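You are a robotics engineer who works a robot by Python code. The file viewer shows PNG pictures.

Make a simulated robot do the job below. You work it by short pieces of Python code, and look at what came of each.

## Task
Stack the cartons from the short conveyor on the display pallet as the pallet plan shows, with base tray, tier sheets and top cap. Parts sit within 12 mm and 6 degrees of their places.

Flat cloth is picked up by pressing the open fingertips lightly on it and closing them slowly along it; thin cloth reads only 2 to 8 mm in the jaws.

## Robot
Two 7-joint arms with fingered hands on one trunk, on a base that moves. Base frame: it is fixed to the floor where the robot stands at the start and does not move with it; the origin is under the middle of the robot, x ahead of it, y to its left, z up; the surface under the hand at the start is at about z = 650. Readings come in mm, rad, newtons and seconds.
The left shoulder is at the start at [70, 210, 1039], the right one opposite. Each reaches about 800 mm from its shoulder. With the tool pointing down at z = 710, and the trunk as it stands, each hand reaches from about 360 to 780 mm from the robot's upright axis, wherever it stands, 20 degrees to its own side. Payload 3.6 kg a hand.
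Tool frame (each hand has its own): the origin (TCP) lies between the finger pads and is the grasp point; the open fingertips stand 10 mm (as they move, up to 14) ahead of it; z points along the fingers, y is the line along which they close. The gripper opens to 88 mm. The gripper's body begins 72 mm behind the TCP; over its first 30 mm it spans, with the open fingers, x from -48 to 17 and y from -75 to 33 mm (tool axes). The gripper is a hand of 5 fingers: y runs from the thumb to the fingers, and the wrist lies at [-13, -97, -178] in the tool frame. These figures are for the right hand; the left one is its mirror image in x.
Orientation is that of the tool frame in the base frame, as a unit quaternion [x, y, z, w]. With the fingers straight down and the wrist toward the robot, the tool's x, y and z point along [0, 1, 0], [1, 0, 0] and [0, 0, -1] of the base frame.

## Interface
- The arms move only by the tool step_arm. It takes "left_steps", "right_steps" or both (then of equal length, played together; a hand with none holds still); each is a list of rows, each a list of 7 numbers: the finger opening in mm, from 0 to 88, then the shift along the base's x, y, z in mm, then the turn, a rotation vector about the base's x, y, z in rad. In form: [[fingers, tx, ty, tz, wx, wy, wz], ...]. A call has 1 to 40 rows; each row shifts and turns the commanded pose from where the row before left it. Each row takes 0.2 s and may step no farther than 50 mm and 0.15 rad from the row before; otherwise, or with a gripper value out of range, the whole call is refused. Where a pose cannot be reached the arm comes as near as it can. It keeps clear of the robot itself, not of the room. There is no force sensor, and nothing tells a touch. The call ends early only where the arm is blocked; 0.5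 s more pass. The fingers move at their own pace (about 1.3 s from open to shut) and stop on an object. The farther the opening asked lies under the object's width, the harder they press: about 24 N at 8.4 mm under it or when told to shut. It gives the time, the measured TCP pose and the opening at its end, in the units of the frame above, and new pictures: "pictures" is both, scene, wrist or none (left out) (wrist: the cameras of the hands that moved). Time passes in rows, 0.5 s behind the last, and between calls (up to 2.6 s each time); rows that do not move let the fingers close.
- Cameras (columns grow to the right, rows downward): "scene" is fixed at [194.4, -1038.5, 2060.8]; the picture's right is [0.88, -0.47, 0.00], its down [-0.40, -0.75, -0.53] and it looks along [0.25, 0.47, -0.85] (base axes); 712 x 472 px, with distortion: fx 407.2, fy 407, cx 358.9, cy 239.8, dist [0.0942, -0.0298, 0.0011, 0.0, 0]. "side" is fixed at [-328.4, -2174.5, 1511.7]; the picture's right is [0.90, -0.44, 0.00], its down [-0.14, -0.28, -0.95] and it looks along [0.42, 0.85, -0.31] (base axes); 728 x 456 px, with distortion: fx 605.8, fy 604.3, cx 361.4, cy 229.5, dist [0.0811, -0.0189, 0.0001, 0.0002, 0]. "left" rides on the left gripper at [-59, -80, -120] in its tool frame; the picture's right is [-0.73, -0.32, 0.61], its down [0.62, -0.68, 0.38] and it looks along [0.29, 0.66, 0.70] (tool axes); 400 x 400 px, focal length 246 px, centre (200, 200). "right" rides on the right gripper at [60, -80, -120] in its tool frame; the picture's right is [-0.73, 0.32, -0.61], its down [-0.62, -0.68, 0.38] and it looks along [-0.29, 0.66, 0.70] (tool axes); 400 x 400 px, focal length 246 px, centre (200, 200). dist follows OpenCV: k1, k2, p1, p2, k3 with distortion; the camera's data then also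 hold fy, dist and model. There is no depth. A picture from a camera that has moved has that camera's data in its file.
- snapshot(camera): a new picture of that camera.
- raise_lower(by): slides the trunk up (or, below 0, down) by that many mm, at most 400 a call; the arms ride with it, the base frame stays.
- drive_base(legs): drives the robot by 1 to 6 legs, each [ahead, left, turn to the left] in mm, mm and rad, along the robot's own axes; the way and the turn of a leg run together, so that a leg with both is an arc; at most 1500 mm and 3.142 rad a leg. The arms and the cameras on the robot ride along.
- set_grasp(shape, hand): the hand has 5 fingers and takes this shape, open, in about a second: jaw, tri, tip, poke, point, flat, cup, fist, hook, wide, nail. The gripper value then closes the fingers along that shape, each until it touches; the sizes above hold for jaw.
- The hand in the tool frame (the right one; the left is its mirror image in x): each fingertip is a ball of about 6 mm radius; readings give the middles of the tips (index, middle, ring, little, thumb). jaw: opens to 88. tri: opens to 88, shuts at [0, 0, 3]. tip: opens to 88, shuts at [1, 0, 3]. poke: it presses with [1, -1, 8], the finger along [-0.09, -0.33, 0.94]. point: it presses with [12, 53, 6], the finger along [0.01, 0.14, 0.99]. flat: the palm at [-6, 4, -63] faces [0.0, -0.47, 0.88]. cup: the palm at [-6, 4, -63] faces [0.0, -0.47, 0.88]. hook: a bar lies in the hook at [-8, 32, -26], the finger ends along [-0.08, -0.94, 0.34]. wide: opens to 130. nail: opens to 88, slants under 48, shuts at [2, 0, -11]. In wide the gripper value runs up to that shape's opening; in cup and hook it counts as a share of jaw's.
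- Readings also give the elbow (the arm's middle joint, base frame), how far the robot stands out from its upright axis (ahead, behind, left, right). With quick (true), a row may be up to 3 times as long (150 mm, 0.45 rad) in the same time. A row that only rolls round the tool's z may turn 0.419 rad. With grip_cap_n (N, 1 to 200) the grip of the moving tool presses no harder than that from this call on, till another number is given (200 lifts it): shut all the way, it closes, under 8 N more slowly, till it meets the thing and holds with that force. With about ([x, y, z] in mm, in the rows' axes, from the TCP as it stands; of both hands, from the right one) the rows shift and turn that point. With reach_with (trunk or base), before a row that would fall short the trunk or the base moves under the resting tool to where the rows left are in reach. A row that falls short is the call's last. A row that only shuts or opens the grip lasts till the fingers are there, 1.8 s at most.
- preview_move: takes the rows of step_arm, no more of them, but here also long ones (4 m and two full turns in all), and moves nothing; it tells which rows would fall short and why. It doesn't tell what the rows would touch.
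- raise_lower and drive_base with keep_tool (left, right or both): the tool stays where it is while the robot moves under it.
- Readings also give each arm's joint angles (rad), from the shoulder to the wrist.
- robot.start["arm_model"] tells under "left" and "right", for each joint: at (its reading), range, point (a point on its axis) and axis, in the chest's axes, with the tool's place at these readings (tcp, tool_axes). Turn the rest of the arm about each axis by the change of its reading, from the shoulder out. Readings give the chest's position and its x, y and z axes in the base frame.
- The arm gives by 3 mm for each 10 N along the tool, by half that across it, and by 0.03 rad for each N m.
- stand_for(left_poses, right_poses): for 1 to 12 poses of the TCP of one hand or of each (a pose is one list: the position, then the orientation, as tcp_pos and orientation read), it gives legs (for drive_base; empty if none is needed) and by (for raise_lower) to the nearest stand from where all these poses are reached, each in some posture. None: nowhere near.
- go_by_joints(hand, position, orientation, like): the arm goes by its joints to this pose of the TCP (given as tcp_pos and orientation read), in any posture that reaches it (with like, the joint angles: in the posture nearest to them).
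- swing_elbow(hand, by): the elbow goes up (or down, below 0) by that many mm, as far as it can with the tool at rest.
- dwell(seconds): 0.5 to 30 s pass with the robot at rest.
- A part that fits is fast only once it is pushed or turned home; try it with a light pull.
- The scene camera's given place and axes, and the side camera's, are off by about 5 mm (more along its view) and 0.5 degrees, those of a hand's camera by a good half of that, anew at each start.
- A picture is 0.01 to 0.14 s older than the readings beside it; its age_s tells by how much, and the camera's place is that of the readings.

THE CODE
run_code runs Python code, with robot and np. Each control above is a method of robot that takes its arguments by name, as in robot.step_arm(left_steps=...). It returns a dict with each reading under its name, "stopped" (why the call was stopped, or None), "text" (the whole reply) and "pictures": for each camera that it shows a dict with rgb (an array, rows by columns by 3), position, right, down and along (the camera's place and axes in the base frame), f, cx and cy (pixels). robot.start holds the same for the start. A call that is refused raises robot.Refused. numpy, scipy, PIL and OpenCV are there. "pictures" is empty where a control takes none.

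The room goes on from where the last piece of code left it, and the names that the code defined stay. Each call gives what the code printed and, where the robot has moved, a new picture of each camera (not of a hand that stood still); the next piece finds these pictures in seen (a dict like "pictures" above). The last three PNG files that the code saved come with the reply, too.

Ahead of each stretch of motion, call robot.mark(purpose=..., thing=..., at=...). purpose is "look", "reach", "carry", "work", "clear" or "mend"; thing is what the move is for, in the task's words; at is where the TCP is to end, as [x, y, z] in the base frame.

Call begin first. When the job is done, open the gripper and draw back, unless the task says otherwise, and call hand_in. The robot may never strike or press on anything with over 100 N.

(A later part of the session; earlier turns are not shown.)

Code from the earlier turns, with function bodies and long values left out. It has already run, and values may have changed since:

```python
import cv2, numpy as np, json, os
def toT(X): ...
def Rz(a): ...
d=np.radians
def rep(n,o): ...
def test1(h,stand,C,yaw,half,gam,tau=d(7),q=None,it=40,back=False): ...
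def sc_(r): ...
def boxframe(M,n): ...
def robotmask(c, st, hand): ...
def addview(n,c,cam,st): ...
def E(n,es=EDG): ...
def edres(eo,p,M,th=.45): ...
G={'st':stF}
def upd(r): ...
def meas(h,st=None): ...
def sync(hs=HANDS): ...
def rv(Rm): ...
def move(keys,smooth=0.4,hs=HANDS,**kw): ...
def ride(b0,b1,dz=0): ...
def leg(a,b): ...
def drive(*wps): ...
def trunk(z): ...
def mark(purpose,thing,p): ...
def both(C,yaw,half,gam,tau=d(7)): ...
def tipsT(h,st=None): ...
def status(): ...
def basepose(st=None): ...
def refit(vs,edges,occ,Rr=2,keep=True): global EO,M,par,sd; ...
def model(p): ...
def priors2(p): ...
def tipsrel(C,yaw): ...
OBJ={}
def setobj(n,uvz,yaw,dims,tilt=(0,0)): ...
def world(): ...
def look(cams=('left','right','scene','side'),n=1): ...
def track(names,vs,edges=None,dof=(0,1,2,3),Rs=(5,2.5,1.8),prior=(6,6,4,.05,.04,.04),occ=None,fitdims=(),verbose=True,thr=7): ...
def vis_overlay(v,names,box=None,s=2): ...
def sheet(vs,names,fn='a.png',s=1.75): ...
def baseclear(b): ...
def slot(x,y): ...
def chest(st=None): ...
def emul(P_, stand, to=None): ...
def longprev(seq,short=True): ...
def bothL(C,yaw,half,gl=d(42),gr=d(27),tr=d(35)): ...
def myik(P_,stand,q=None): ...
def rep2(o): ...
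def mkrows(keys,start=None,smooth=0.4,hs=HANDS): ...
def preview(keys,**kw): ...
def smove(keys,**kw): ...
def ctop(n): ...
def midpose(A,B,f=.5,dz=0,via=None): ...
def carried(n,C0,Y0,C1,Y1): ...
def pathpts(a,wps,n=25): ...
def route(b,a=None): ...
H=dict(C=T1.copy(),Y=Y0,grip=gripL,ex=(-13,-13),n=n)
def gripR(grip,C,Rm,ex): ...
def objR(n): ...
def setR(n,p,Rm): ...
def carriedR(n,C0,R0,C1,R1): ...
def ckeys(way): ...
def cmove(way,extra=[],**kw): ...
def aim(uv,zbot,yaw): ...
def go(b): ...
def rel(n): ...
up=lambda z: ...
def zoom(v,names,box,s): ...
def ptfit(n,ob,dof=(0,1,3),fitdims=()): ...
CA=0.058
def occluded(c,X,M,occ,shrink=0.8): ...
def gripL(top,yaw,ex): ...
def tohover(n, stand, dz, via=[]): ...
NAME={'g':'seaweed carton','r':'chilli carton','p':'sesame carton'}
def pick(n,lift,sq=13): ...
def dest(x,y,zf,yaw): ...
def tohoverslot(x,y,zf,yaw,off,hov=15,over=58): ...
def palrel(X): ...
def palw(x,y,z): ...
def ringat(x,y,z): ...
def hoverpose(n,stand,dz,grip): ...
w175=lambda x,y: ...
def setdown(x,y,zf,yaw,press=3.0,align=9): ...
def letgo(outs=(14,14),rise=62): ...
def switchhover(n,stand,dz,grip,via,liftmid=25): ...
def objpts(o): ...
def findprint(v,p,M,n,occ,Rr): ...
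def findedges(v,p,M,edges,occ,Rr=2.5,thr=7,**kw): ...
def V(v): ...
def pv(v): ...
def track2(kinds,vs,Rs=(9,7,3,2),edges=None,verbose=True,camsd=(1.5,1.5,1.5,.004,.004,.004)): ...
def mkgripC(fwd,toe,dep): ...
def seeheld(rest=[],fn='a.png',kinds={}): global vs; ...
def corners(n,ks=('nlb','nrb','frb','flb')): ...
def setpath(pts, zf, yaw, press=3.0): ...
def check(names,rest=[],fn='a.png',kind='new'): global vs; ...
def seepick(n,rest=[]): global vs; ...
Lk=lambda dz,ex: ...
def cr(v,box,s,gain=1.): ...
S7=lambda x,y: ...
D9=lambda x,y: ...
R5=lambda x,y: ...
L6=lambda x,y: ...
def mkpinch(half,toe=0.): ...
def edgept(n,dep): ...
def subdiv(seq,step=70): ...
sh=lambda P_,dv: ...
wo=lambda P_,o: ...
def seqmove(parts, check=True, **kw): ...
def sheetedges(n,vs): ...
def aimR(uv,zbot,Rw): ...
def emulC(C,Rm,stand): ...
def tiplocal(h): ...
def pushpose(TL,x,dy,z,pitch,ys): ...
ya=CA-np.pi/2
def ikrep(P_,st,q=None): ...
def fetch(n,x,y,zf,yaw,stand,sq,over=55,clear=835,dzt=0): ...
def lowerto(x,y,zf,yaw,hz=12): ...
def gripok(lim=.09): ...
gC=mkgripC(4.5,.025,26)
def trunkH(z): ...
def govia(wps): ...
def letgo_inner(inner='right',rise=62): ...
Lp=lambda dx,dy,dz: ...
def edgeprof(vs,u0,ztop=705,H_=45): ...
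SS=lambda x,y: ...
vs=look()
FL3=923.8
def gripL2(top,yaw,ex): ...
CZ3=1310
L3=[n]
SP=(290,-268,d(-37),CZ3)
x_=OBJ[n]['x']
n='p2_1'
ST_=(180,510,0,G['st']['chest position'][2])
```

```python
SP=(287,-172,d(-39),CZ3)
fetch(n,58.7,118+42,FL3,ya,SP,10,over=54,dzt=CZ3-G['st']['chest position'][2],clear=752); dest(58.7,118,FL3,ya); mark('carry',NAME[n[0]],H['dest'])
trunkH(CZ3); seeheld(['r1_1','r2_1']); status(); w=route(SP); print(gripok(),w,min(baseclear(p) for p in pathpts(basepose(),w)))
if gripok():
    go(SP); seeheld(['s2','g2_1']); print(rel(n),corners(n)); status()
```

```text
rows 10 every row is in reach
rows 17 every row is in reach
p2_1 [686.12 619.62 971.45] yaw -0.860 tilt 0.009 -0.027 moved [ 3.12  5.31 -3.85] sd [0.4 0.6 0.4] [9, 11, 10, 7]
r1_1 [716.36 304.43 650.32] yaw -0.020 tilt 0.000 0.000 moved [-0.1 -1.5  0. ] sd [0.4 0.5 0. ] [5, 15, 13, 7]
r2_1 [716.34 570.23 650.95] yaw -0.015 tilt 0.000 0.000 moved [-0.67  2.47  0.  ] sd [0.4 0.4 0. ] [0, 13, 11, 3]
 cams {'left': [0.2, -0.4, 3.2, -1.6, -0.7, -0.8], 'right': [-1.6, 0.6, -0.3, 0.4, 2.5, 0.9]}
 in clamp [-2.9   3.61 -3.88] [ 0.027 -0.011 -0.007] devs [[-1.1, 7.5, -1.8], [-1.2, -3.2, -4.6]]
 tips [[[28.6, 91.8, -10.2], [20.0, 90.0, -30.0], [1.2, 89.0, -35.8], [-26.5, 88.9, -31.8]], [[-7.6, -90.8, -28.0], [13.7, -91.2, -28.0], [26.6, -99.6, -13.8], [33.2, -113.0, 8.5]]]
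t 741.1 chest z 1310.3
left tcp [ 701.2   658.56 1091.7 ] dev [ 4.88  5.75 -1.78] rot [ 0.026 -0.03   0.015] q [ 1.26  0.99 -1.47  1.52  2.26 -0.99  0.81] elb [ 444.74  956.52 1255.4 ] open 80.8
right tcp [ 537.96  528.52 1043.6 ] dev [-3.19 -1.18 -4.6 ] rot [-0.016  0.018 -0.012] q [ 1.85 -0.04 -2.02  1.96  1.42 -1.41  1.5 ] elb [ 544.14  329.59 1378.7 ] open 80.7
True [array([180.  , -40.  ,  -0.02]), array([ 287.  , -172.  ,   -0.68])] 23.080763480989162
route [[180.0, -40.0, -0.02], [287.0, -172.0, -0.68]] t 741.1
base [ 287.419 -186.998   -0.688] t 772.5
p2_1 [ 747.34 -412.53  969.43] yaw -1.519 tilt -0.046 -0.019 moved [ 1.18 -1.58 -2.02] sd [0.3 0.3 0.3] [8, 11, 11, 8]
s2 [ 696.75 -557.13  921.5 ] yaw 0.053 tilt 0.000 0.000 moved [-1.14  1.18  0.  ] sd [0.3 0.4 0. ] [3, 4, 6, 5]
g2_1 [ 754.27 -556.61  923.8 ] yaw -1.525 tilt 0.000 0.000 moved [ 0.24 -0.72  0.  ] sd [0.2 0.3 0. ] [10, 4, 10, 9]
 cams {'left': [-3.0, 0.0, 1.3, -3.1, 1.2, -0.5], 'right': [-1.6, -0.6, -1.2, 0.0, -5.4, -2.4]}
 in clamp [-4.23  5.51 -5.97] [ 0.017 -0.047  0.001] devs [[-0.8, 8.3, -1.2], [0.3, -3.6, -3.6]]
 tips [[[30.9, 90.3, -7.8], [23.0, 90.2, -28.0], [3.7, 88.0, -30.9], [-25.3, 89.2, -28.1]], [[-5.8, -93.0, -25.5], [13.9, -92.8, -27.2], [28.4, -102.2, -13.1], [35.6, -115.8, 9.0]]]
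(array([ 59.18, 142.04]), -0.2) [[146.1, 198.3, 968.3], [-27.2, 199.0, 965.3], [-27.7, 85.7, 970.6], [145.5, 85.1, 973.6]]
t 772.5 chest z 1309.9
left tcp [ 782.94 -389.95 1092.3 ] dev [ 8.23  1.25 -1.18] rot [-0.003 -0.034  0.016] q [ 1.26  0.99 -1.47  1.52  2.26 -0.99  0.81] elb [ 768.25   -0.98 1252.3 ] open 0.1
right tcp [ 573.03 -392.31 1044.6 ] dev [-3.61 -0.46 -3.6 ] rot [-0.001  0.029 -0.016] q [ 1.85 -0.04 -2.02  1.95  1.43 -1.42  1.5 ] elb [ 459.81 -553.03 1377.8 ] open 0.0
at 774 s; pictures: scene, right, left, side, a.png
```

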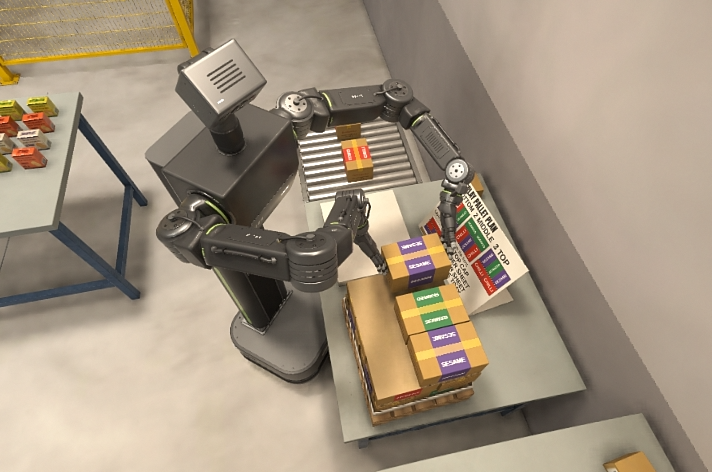

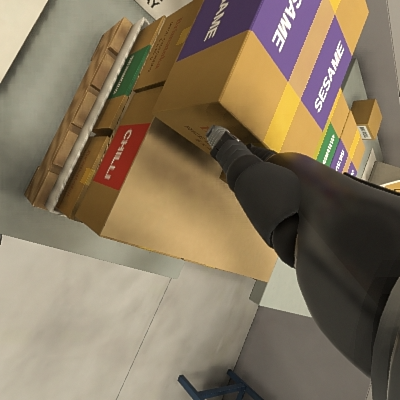

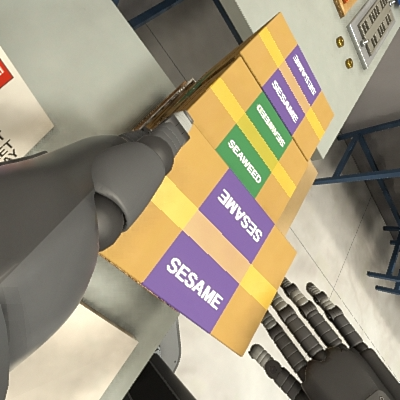

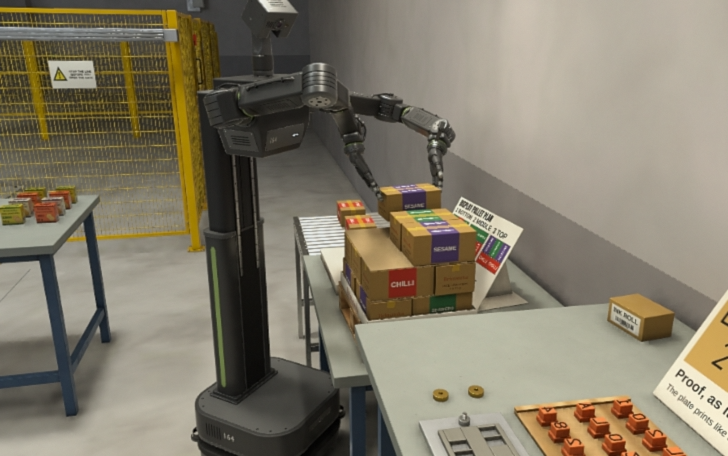

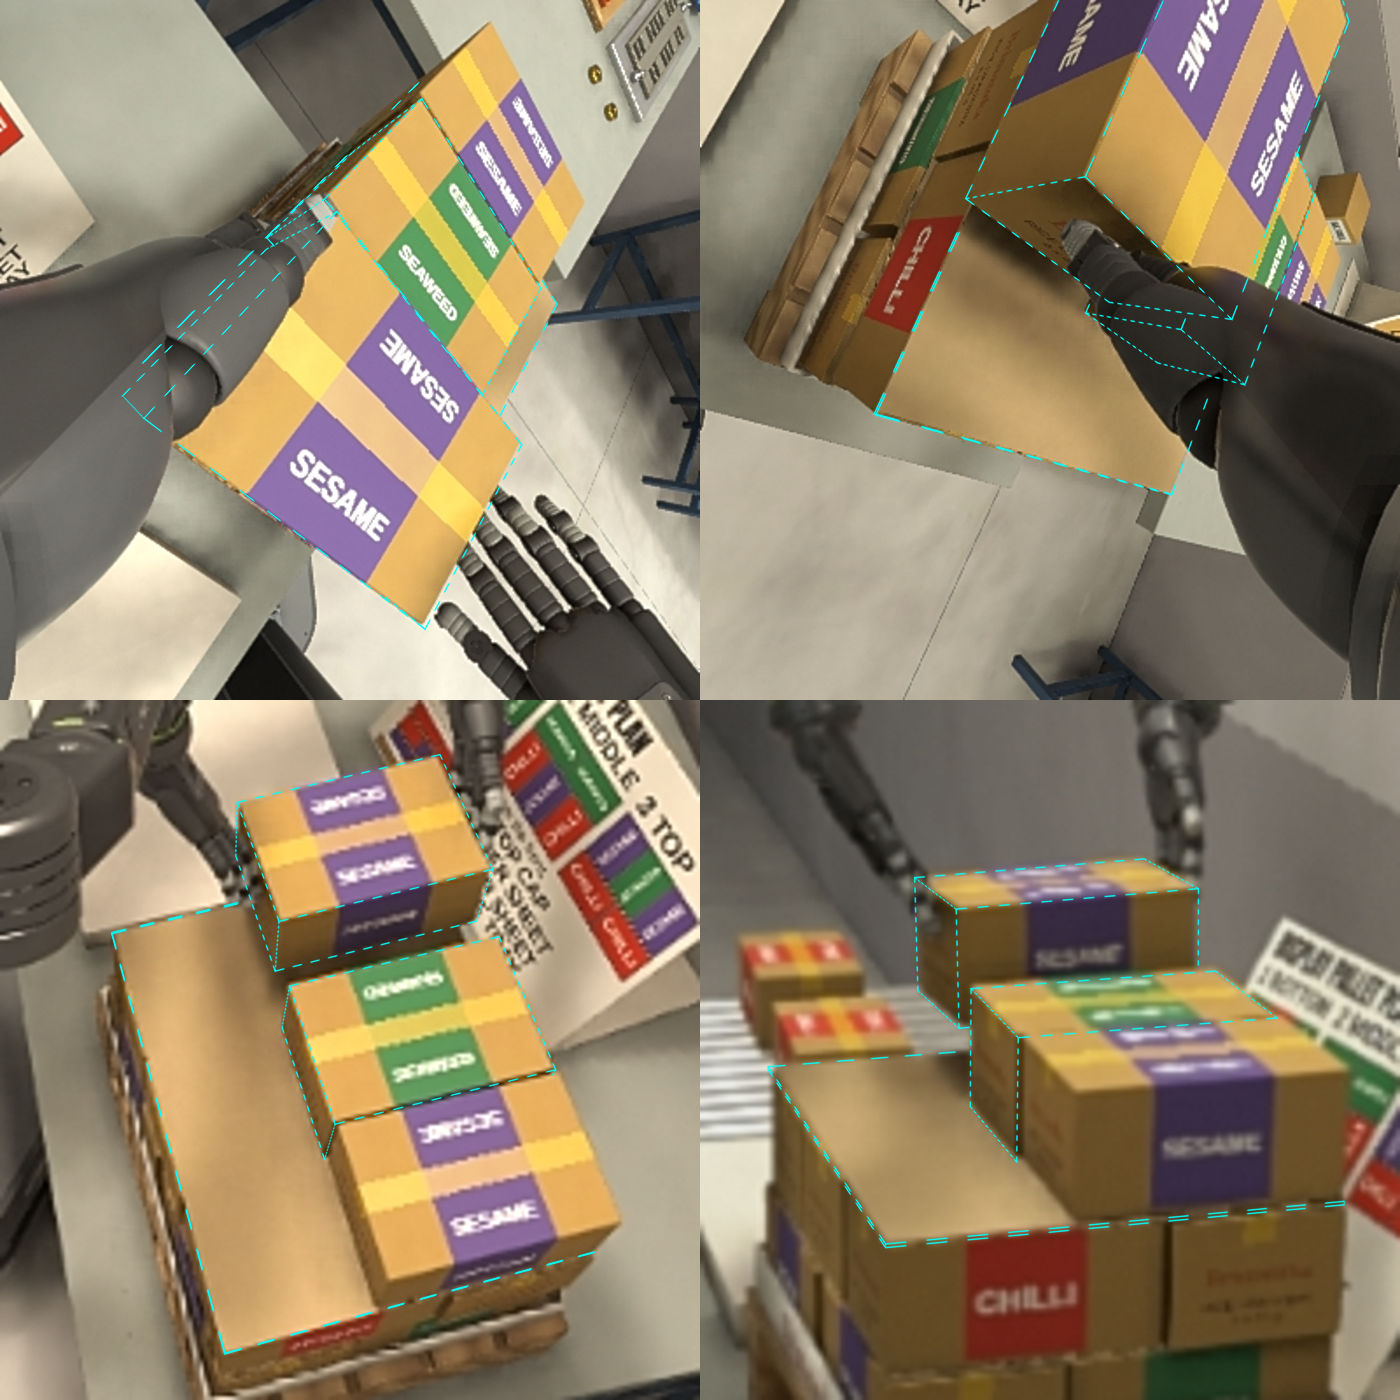

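```python
lowerto(58,121,FL3,ya-.005); seeheld(['s2','g2_1']); print(rel(n),corners(n),corners(n,('frt','nrt','nlt','flt')),corners('g2_1'))
x_=OBJ[n]['x']
if max(abs(x_[4]),abs(x_[5]))<.03:
    setpath([(58,115,5,30)],FL3,ya-.005); letgo(); check([n],['s2','g2_1','p1_1']); print(corners(n)); L3.append(n)
```

```text
rows 5 every row is in reach
p2_1 [ 745.51 -434.39  934.28] yaw -1.520 tilt -0.017 -0.011 moved [-0.88 -1.75 -1.52] sd [0.4 0.4 0.3] [8, 11, 7, 6]
s2 [ 696.71 -556.67  921.5 ] yaw 0.055 tilt 0.000 0.000 moved [-0.04  0.46  0.  ] sd [0.3 0.4 0. ] [2, 4, 6, 5]
g2_1 [ 754.   -556.14  923.8 ] yaw -1.526 tilt 0.000 0.000 moved [-0.27  0.47  0.  ] sd [0.2 0.3 0. ] [10, 6, 9, 8]
 cams {'left': [-1.0, 0.0, 2.6, -1.9, 0.3, -0.8], 'right': [-1.5, -0.2, -2.4, 4.1, -3.8, 0.4]}
 in clamp [-3.97  3.7  -7.53] [ 0.027 -0.065 -0.001] devs [[-1.1, 6.6, -1.2], [1.2, -3.2, -4.9]]
 tips [[[30.6, 91.9, -8.5], [21.5, 90.2, -28.0], [2.3, 88.8, -31.8], [-26.0, 88.4, -27.5]], [[-5.7, -90.2, -25.0], [15.7, -90.1, -25.0], [29.0, -100.0, -11.9], [36.6, -113.4, 10.2]]]
(array([ 56.12, 120.31]), -0.3) [[143.1, 176.6, 934.2], [-30.2, 177.4, 932.4], [-30.8, 64.0, 934.4], [142.5, 63.2, 936.2]] [[-31.7, 65.6, 1018.3], [-31.1, 178.9, 1016.2], [142.2, 178.1, 1018.0], [141.6, 64.7, 1020.1]] [[145.1, 54.0, 923.8], [-28.2, 56.0, 923.8], [-29.5, -57.4, 923.8], [143.8, -59.4, 923.8]]
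rows 5 every row is in reach
rows 12 every row is in reach
p2_1 [ 747.63 -435.17  923.8 ] yaw -1.508 tilt 0.000 0.000 moved [0.9  3.46 0.  ] sd [0.2 0.2 0. ] [8, 12, 9, 9]
s2 [ 696.79 -557.1   921.5 ] yaw 0.052 tilt 0.000 0.000 moved [ 0.08 -0.42  0.  ] sd [0.3 0.3 0. ] [3, 4, 6, 4]
g2_1 [ 754.25 -556.12  923.8 ] yaw -1.533 tilt 0.000 0.000 moved [0.25 0.02 0.  ] sd [0.2 0.3 0. ] [8, 8, 9, 8]
p1_1 [ 761.63 -671.58  923.8 ] yaw -1.535 tilt 0.000 0.000 moved [-0.57  0.04  0.  ] sd [0.2 0.2 0. ] [11, 6, 14, 12]
 cams {'left': [-2.3, -0.1, 3.7, -2.3, 2.3, -0.9], 'right': [-1.8, -0.7, -0.4, 0.8, -1.0, -0.3]}
p2_1 (array([ 58.2 , 119.41]), 0.4)
s2 (array([0.59, 0.53]), -0.2)
g2_1 (array([58.02, -1.72]), -1.0)
p1_1 (array([  58.91, -117.41]), -1.2)
[[144.5, 176.7, 923.8], [-28.8, 175.5, 923.8], [-28.1, 62.1, 923.8], [145.2, 63.3, 923.8]]
at 788 s; pictures: scene, right, left, side, a.png
```

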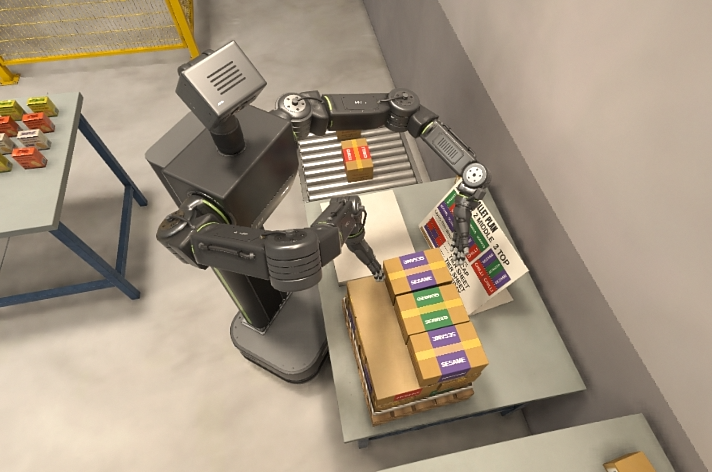

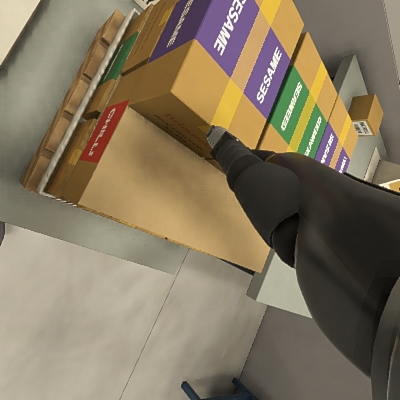

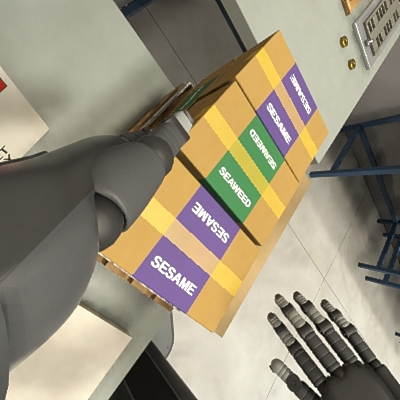

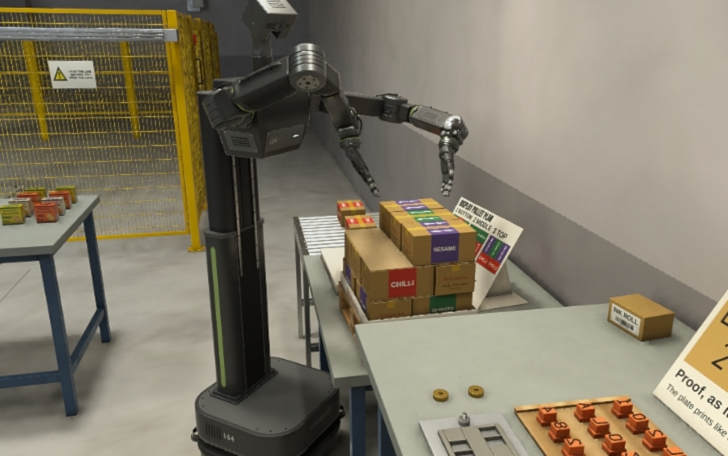

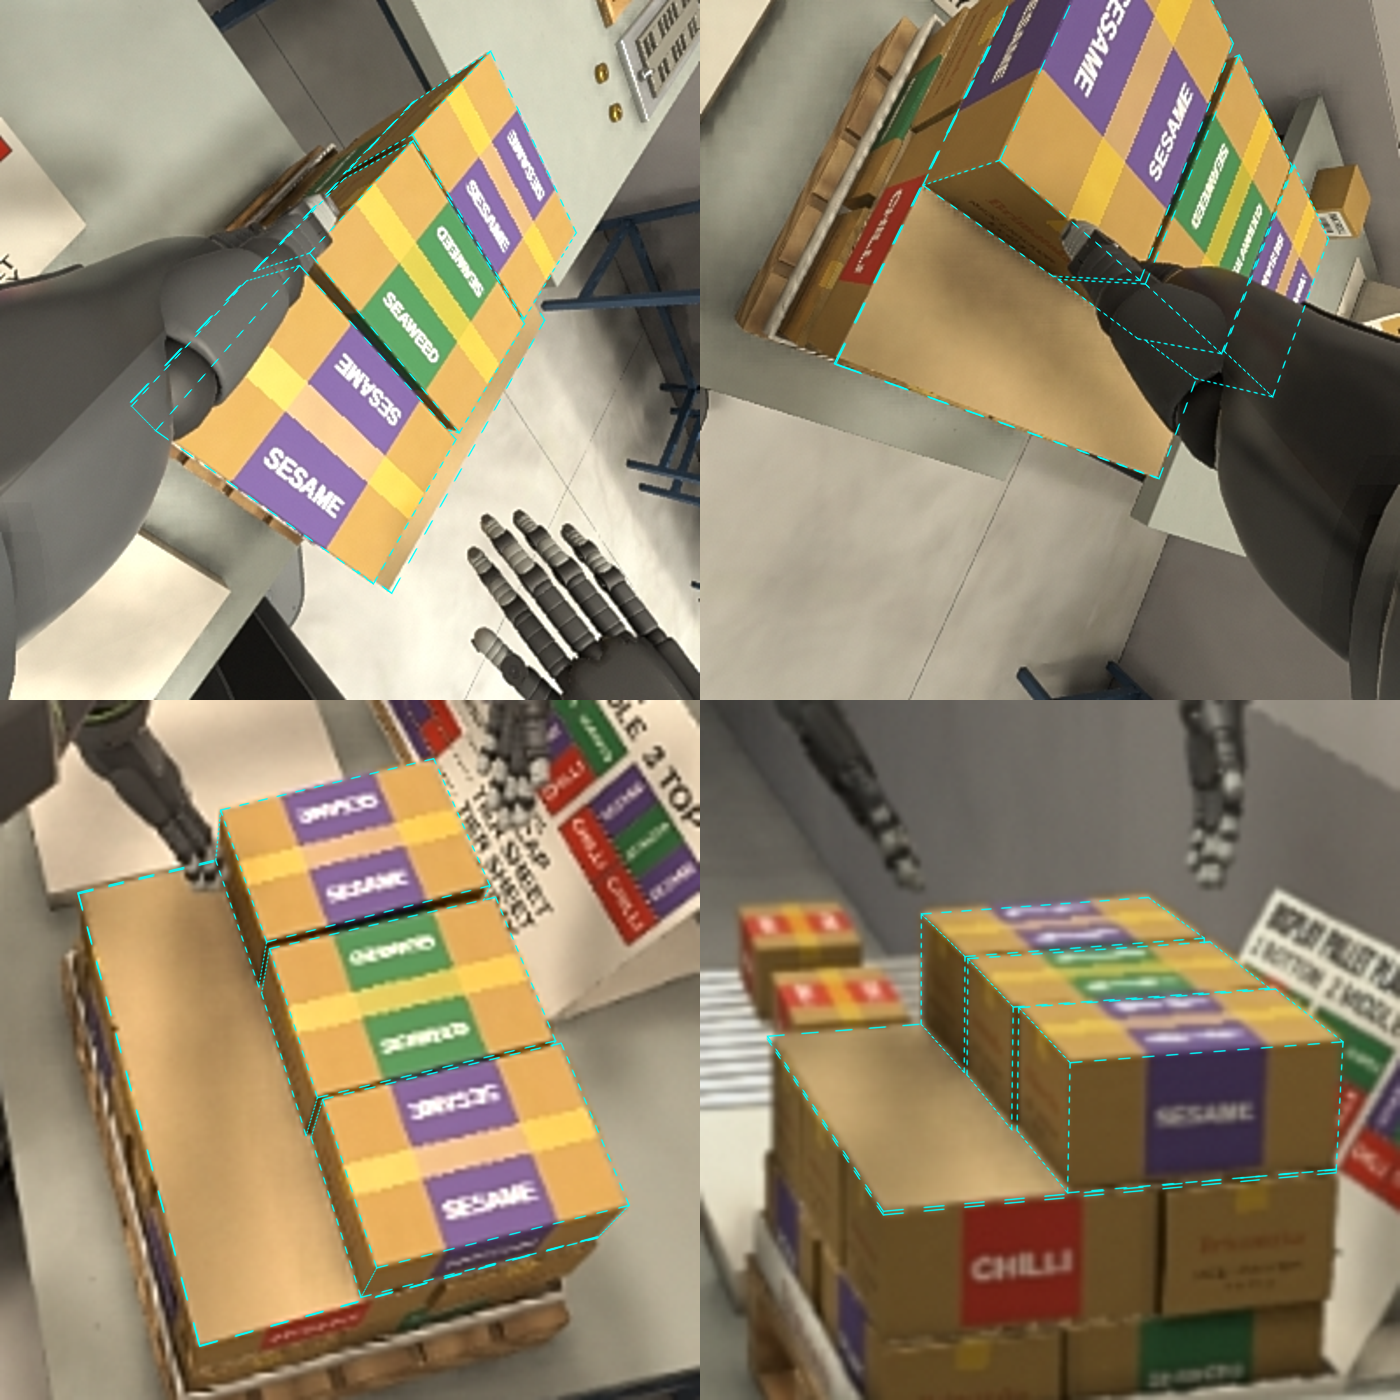

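```python
n='r1_1'; CZ3=1345; ST_=(172,250,0,CZ3)
mark('reach',NAME[n[0]],gC(ctop(n),0,0)['right'][0]); trunkH(CZ3); ST_=(172,250,0,G['st']['chest position'][2])
switchhover(n,ST_,335,gC,-1,liftmid=20); go(ST_); seepick(n,['r2_1']); sheet(vs,[n,'r2_1']); status()
```

```text
rows 18 every row is in reach
route [[150.0, -40.0, 0.0], [172.0, 250.0, 0.0]] t 794.5
base [171.931 240.639  -0.002] t 800.0
r1_1 [716.08 303.6  651.63] yaw -0.016 tilt 0.000 0.000 moved [-0.28 -0.83  1.31] sd [0.4 0.6 0.6] [7, 8, 13, 6]
r2_1 [717.64 569.99 650.49] yaw -0.019 tilt 0.000 0.000 moved [ 1.3  -0.25 -0.46] sd [0.5 0.7 0.6] [5, 12, 6, 6]
 cams {'left': [0.0, 0.1, 0.3, -0.9, 0.4, 0.3], 'right': [-0.1, 0.3, 0.0, -1.0, 0.1, -0.1]}
t 800.0 chest z 1349.5
left tcp [ 693.75  358.22 1115.4 ] dev [-2.42 -2.58  0.89] rot [ 0.    -0.004 -0.003] q [ 1.29  1.09 -1.67  2.05  0.77 -0.49  2.77] elb [ 399.18  710.99 1297.5 ] open 0.1
right tcp [ 696.41  233.09 1114.1 ] dev [ 0.47  0.08 -0.41] rot [0.001 0.003 0.004] q [ 1.18  0.76 -1.54  2.01  0.58 -0.75  2.98] elb [ 459.2  -159.49 1257.1 ] open 0.0
at 802 s; pictures: scene, right, left, side, a.png
```

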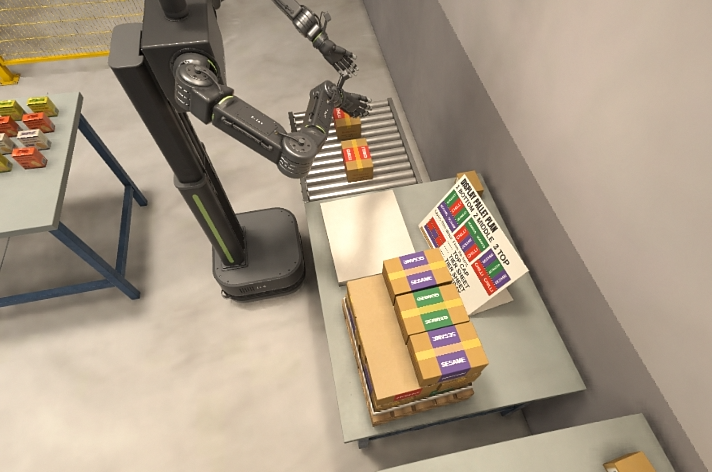

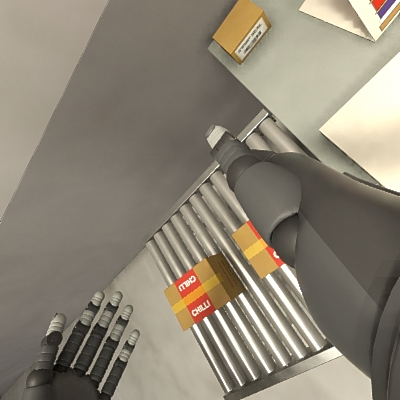

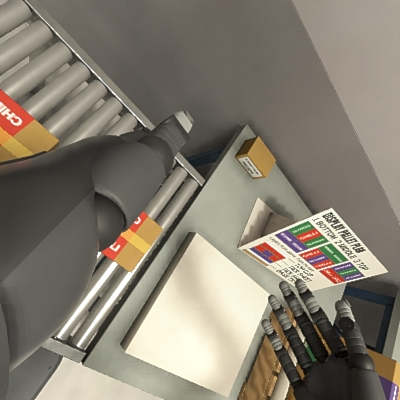

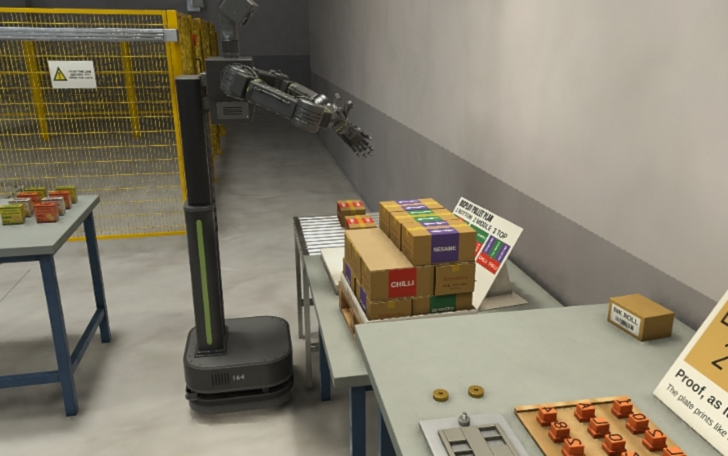

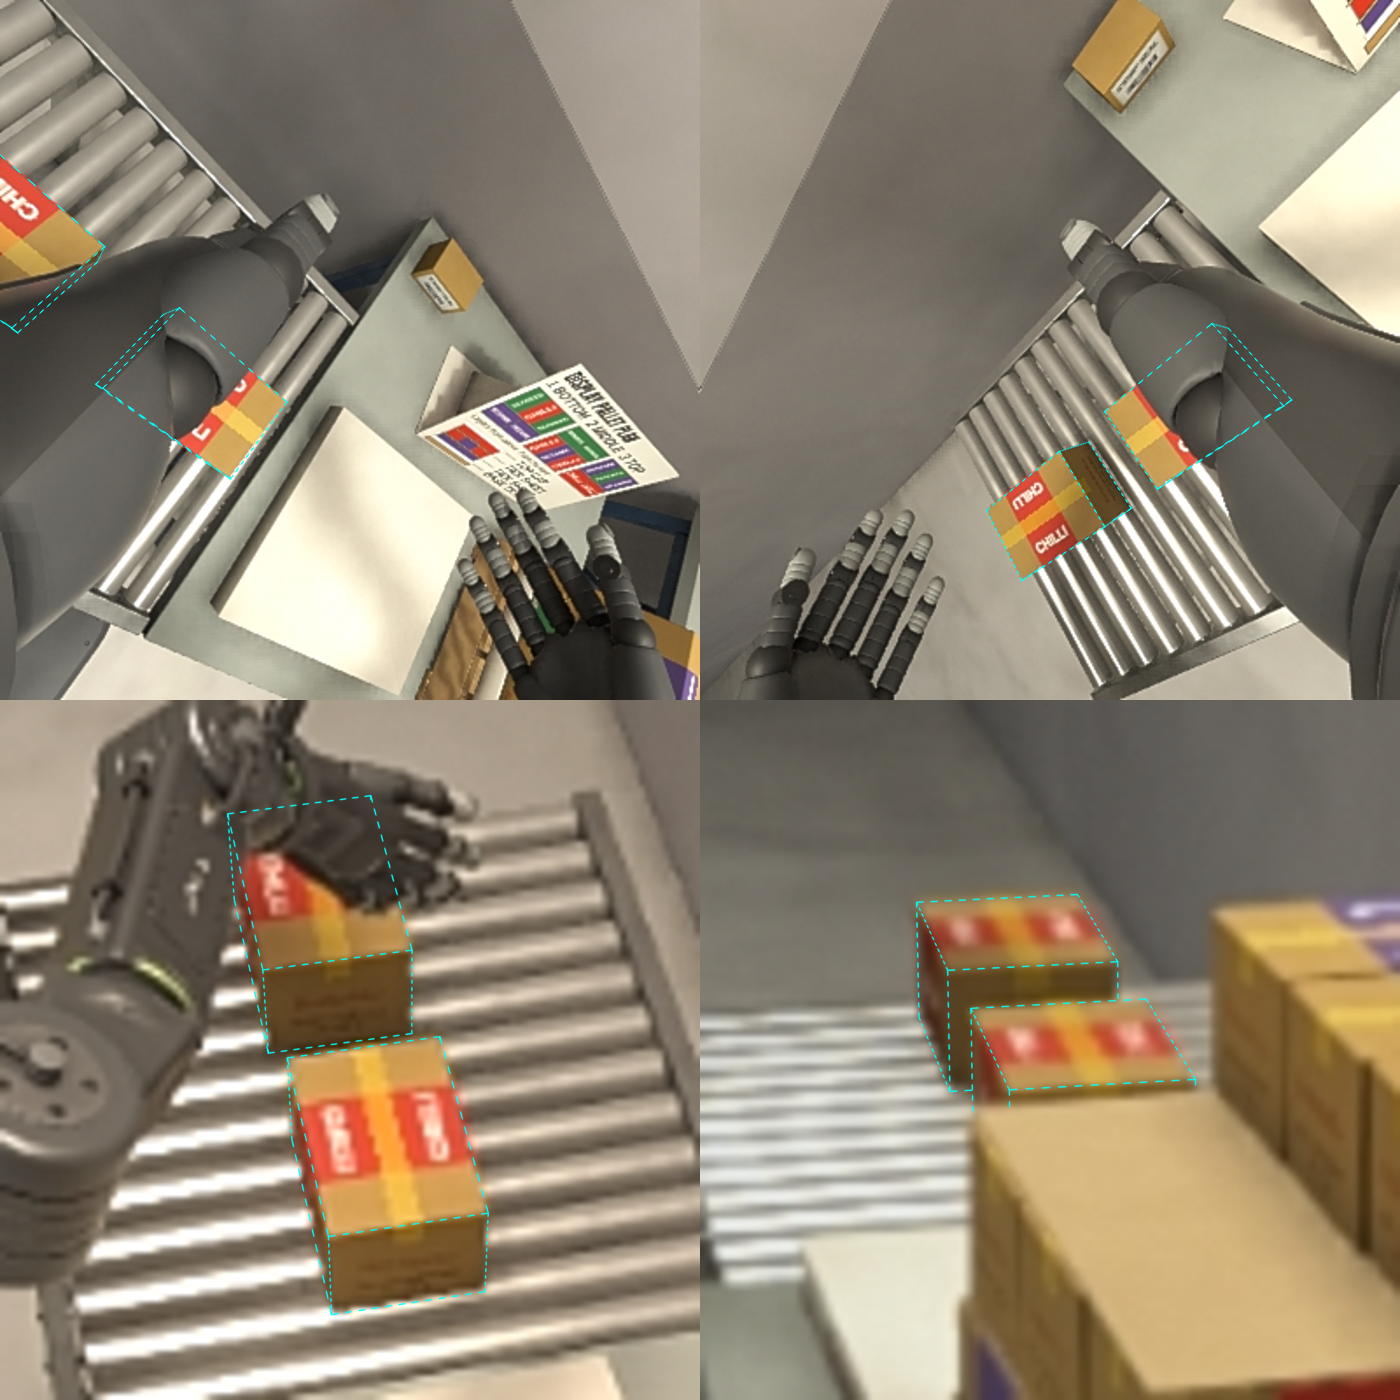

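```python
SP=(70,-500,d(-5),CZ3)
fetch(n,-122,-88.7,FL3,CA,SP,12,over=58,clear=790); dest(-88.7,-88.7,FL3,CA); mark('carry',NAME[n[0]],H['dest'])
seeheld(['r2_1']); status()
wps=[np.array([62,-90,-.06]),np.array(SP[:3],float)]
def sweep(wps):
    b0=basepose(); P0=np.array([toT(v) for v in objpts(OBJ[H['n']]).values()]); worst=1e9
    for b in pathpts(b0,wps):
        P=palrel((P0-[b0[0],b0[1],0])@Rz(b[2]-b0[2]).T+[b[0],b[1],0])
        if P[:,1].min()<177+45: worst=min(worst,-29-P[:,0].max())
    return worst
cl=min(baseclear(p) for p in pathpts(basepose(),wps)); print(cl,gripok(),sweep(wps))
if cl>30 and gripok() and sweep(wps)>22:
    govia(wps); seeheld(['s2','p1_1','g2_1']); print(rel(n),corners(n)); status()
```

```text
rows 16 every row is in reach
rows 16 every row is in reach
r1_1 [693.88 134.25 977.87] yaw 0.145 tilt 0.020 -0.078 moved [ 4.88  0.91 -3.93] sd [0.5 1.1 0.7] [6, 6, 5, 6]
r2_1 [717.46 569.31 650.49] yaw -0.021 tilt 0.000 0.000 moved [-0.18 -0.68  0.  ] sd [0.7 1.  0. ] [2, 0, 0, 8]
 cams {'left': [-1.0, 0.4, -1.1, 0.5, 1.1, 4.6], 'right': [-0.7, -1.2, 0.5, 0.3, -1.3, 1.9]}
 in clamp [-1.74 -0.5  -4.2 ] [ 0.008 -0.08   0.002] devs [[1.0, 7.6, -1.1], [1.7, -7.4, -2.0]]
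 tips [[[29.9, 93.3, 1.2], [20.5, 90.0, -17.6], [1.5, 91.7, -21.9], [-25.4, 92.8, -17.6]], [[30.4, -91.0, 1.9], [21.1, -92.4, -17.8], [1.2, -90.8, -22.5], [-26.1, -91.6, -16.1]]]
t 810.2 chest z 1348.0
left tcp [ 662.91  171.54 1109.9 ] dev [-0.07  7.71 -1.08] rot [0.024 0.009 0.016] q [ 0.53  0.29 -0.93  2.05  0.18 -1.32  2.69] elb [ 406.5   517.48 1096.2 ] open 80.6
right tcp [ 675.42   89.61 1109.  ] dev [ 2.75 -7.12 -1.98] rot [-0.025  0.002 -0.02 ] q [ 0.88  1.17 -1.19  2.02  1.23 -0.56  2.11] elb [ 355.18 -241.4  1268.3 ] open 0.0
40.22080316610368 True 12.77029435545331
at 812 s; pictures: scene, right, left, side, a.png
```

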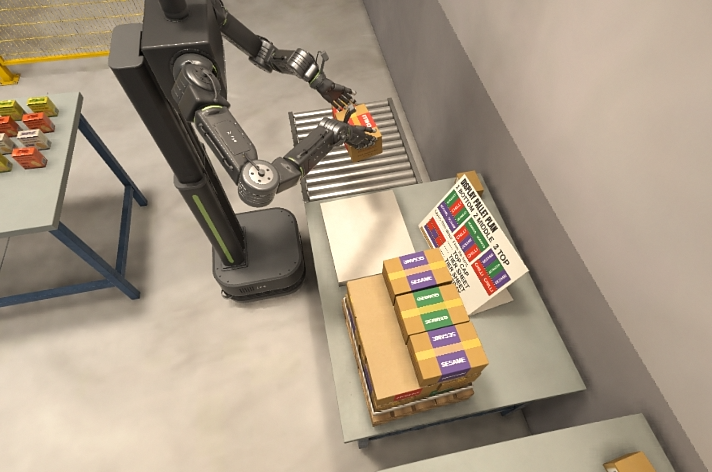

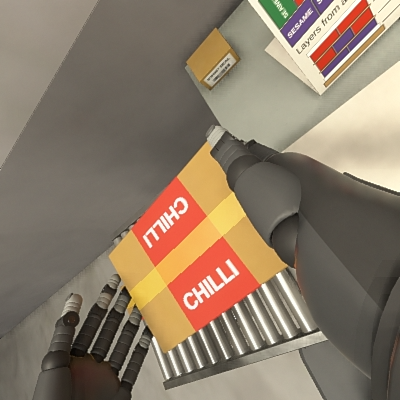

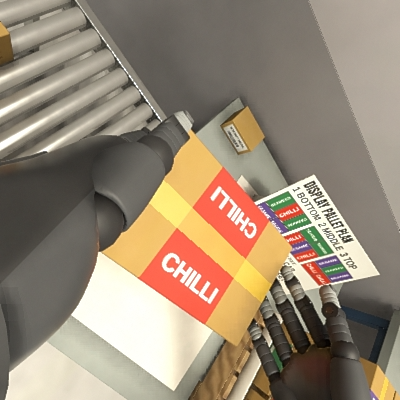

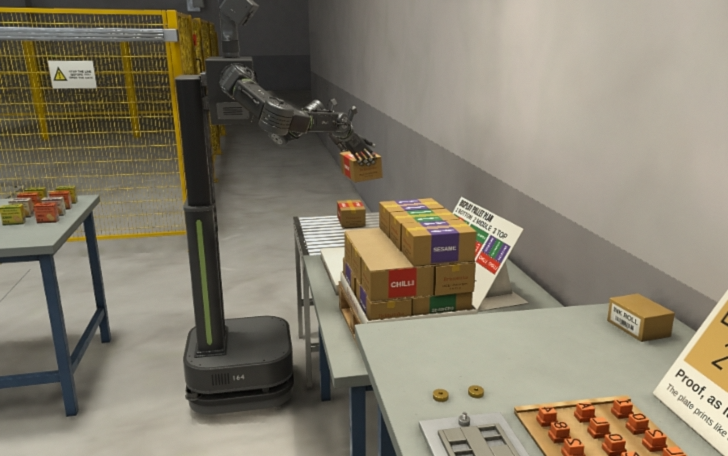

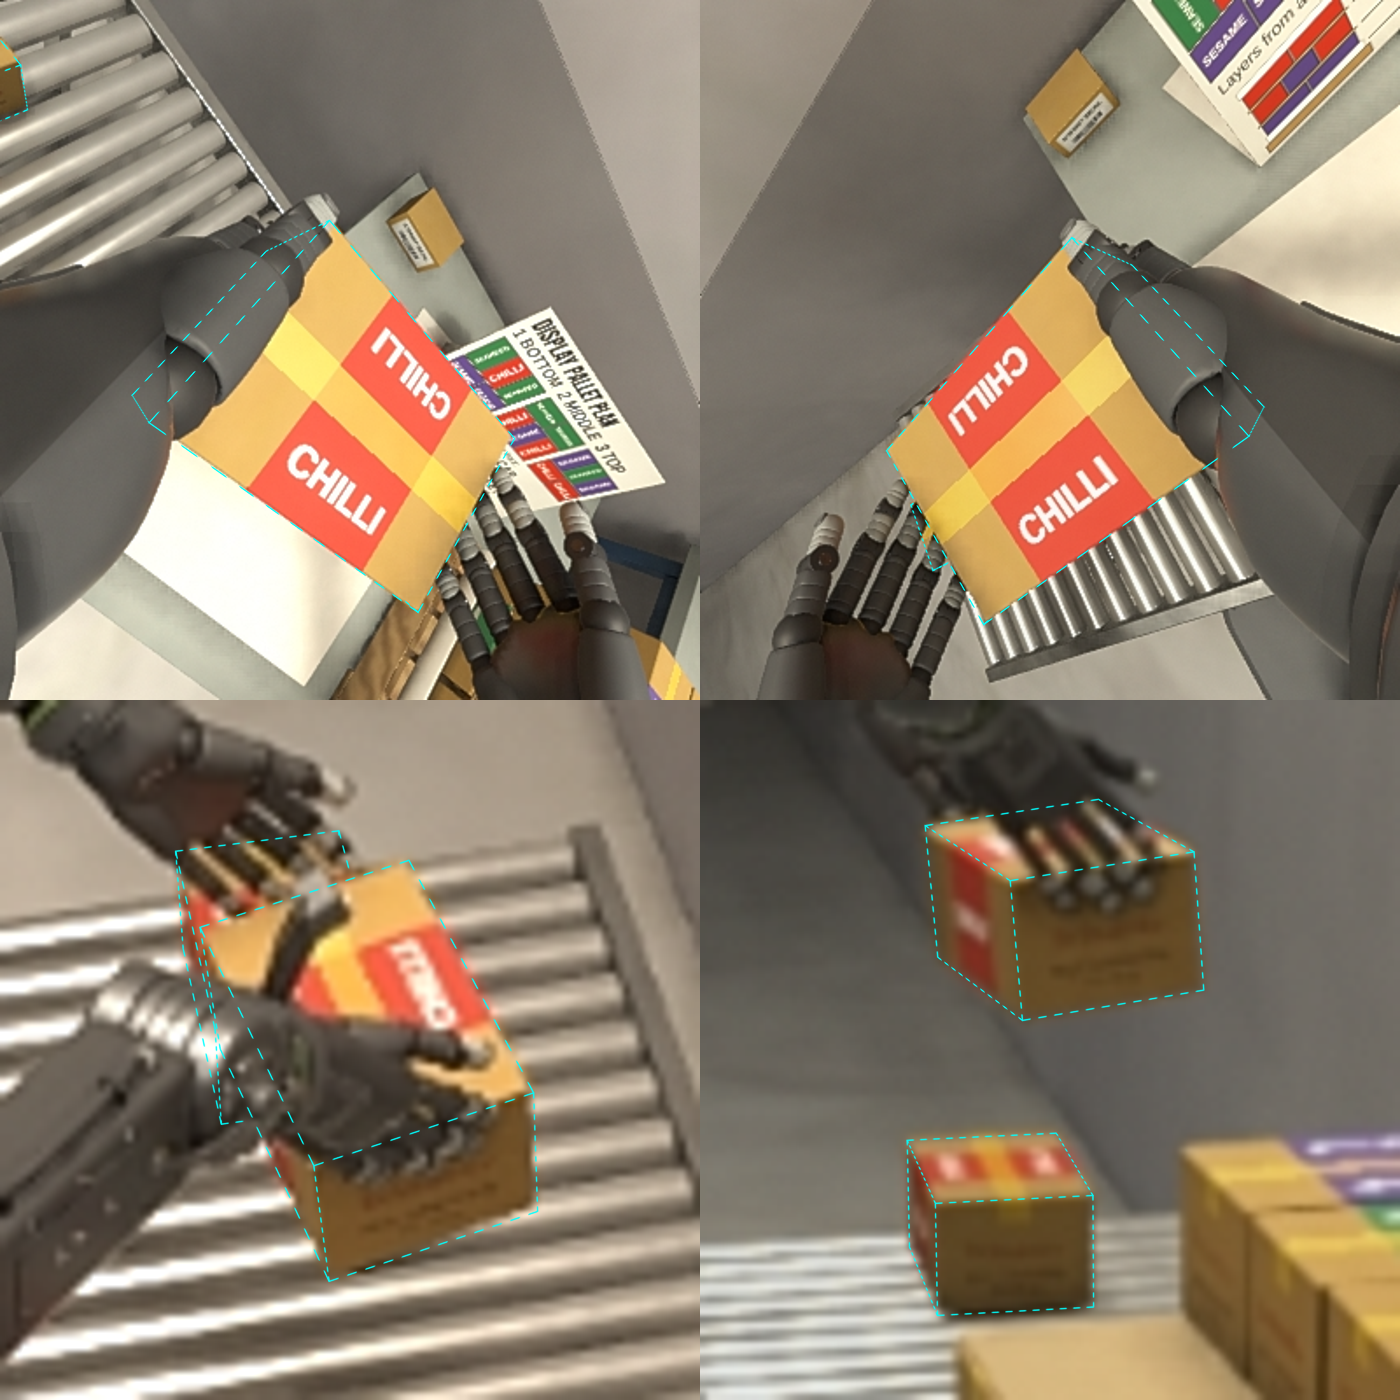

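```python
SP=(60,-500,d(-5),CZ3); wps=[np.array([42,-70,-.07]),np.array(SP[:3],float)]
cl=min(baseclear(p) for p in pathpts(basepose(),wps)); print(cl,sweep(wps))
if cl>30 and sweep(wps)>26:
    govia(wps); seeheld(['s2','p1_1','g2_1']); print(rel(n),corners(n)); status()
```

```text
40.22080316610368 33.67535678911722
clear 40.22080316610368 t 810.2
base [  61.61  -515.326   -0.081] t 843.1
r1_1 [ 584.3  -664.78  971.91] yaw 0.081 tilt 0.009 -0.224 moved [ 9.68 -1.57 -5.96] sd [0.5 0.6 0.4] [6, 6, 7, 6]
s2 [ 698.55 -556.14  921.5 ] yaw 0.049 tilt 0.000 0.000 moved [1.76 0.96 0.  ] sd [0.5 0.4 0. ] [1, 2, 4, 4]
p1_1 [ 761.68 -671.75  923.8 ] yaw -1.535 tilt 0.000 0.000 moved [ 0.05 -0.17  0.  ] sd [0.2 0.2 0. ] [8, 13, 13, 13]
g2_1 [ 753.98 -555.97  923.8 ] yaw -1.532 tilt 0.000 0.000 moved [-0.27  0.15  0.  ] sd [0.2 0.3 0. ] [10, 8, 8, 6]
 cams {'left': [-1.2, 0.7, 1.9, 0.8, -2.6, -1.5], 'right': [-0.7, -1.7, 0.9, -2.9, 1.4, -1.6]}
 in clamp [ -4.14  -1.56 -11.99] [-0.007 -0.224  0.017] devs [[1.0, 4.0, -0.6], [1.8, -6.6, -2.5]]
 tips [[[36.1, 90.5, 4.9], [24.2, 89.9, -13.1], [3.3, 89.9, -14.1], [-22.0, 90.8, -4.9]], [[33.5, -90.8, 2.0], [21.2, -87.8, -15.0], [1.2, -86.3, -17.2], [-25.5, -89.1, -7.9]]]
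(array([-117.76, -100.67]), 1.4) [[-175.1, -15.5, 958.5], [-170.9, -188.7, 960.1], [-60.4, -185.9, 985.3], [-64.6, -12.6, 983.7]]
t 843.1 chest z 1349.5
left tcp [ 546.89 -627.26 1110.4 ] dev [ 0.76  4.02 -0.58] rot [0.026 0.008 0.015] q [ 0.53  0.29 -0.93  2.05  0.18 -1.32  2.69] elb [ 318.22 -260.87 1099.5 ] open 0.0
right tcp [ 552.7 -705.4 1108.5] dev [ 2.18 -6.46 -2.48] rot [-0.024  0.003 -0.016] q [ 0.88  1.17 -1.19  2.02  1.23 -0.56  2.1 ] elb [  204.87 -1012.08  1262.9 ] open 80.6
at 845 s; pictures: scene, right, left, side, a.png
```

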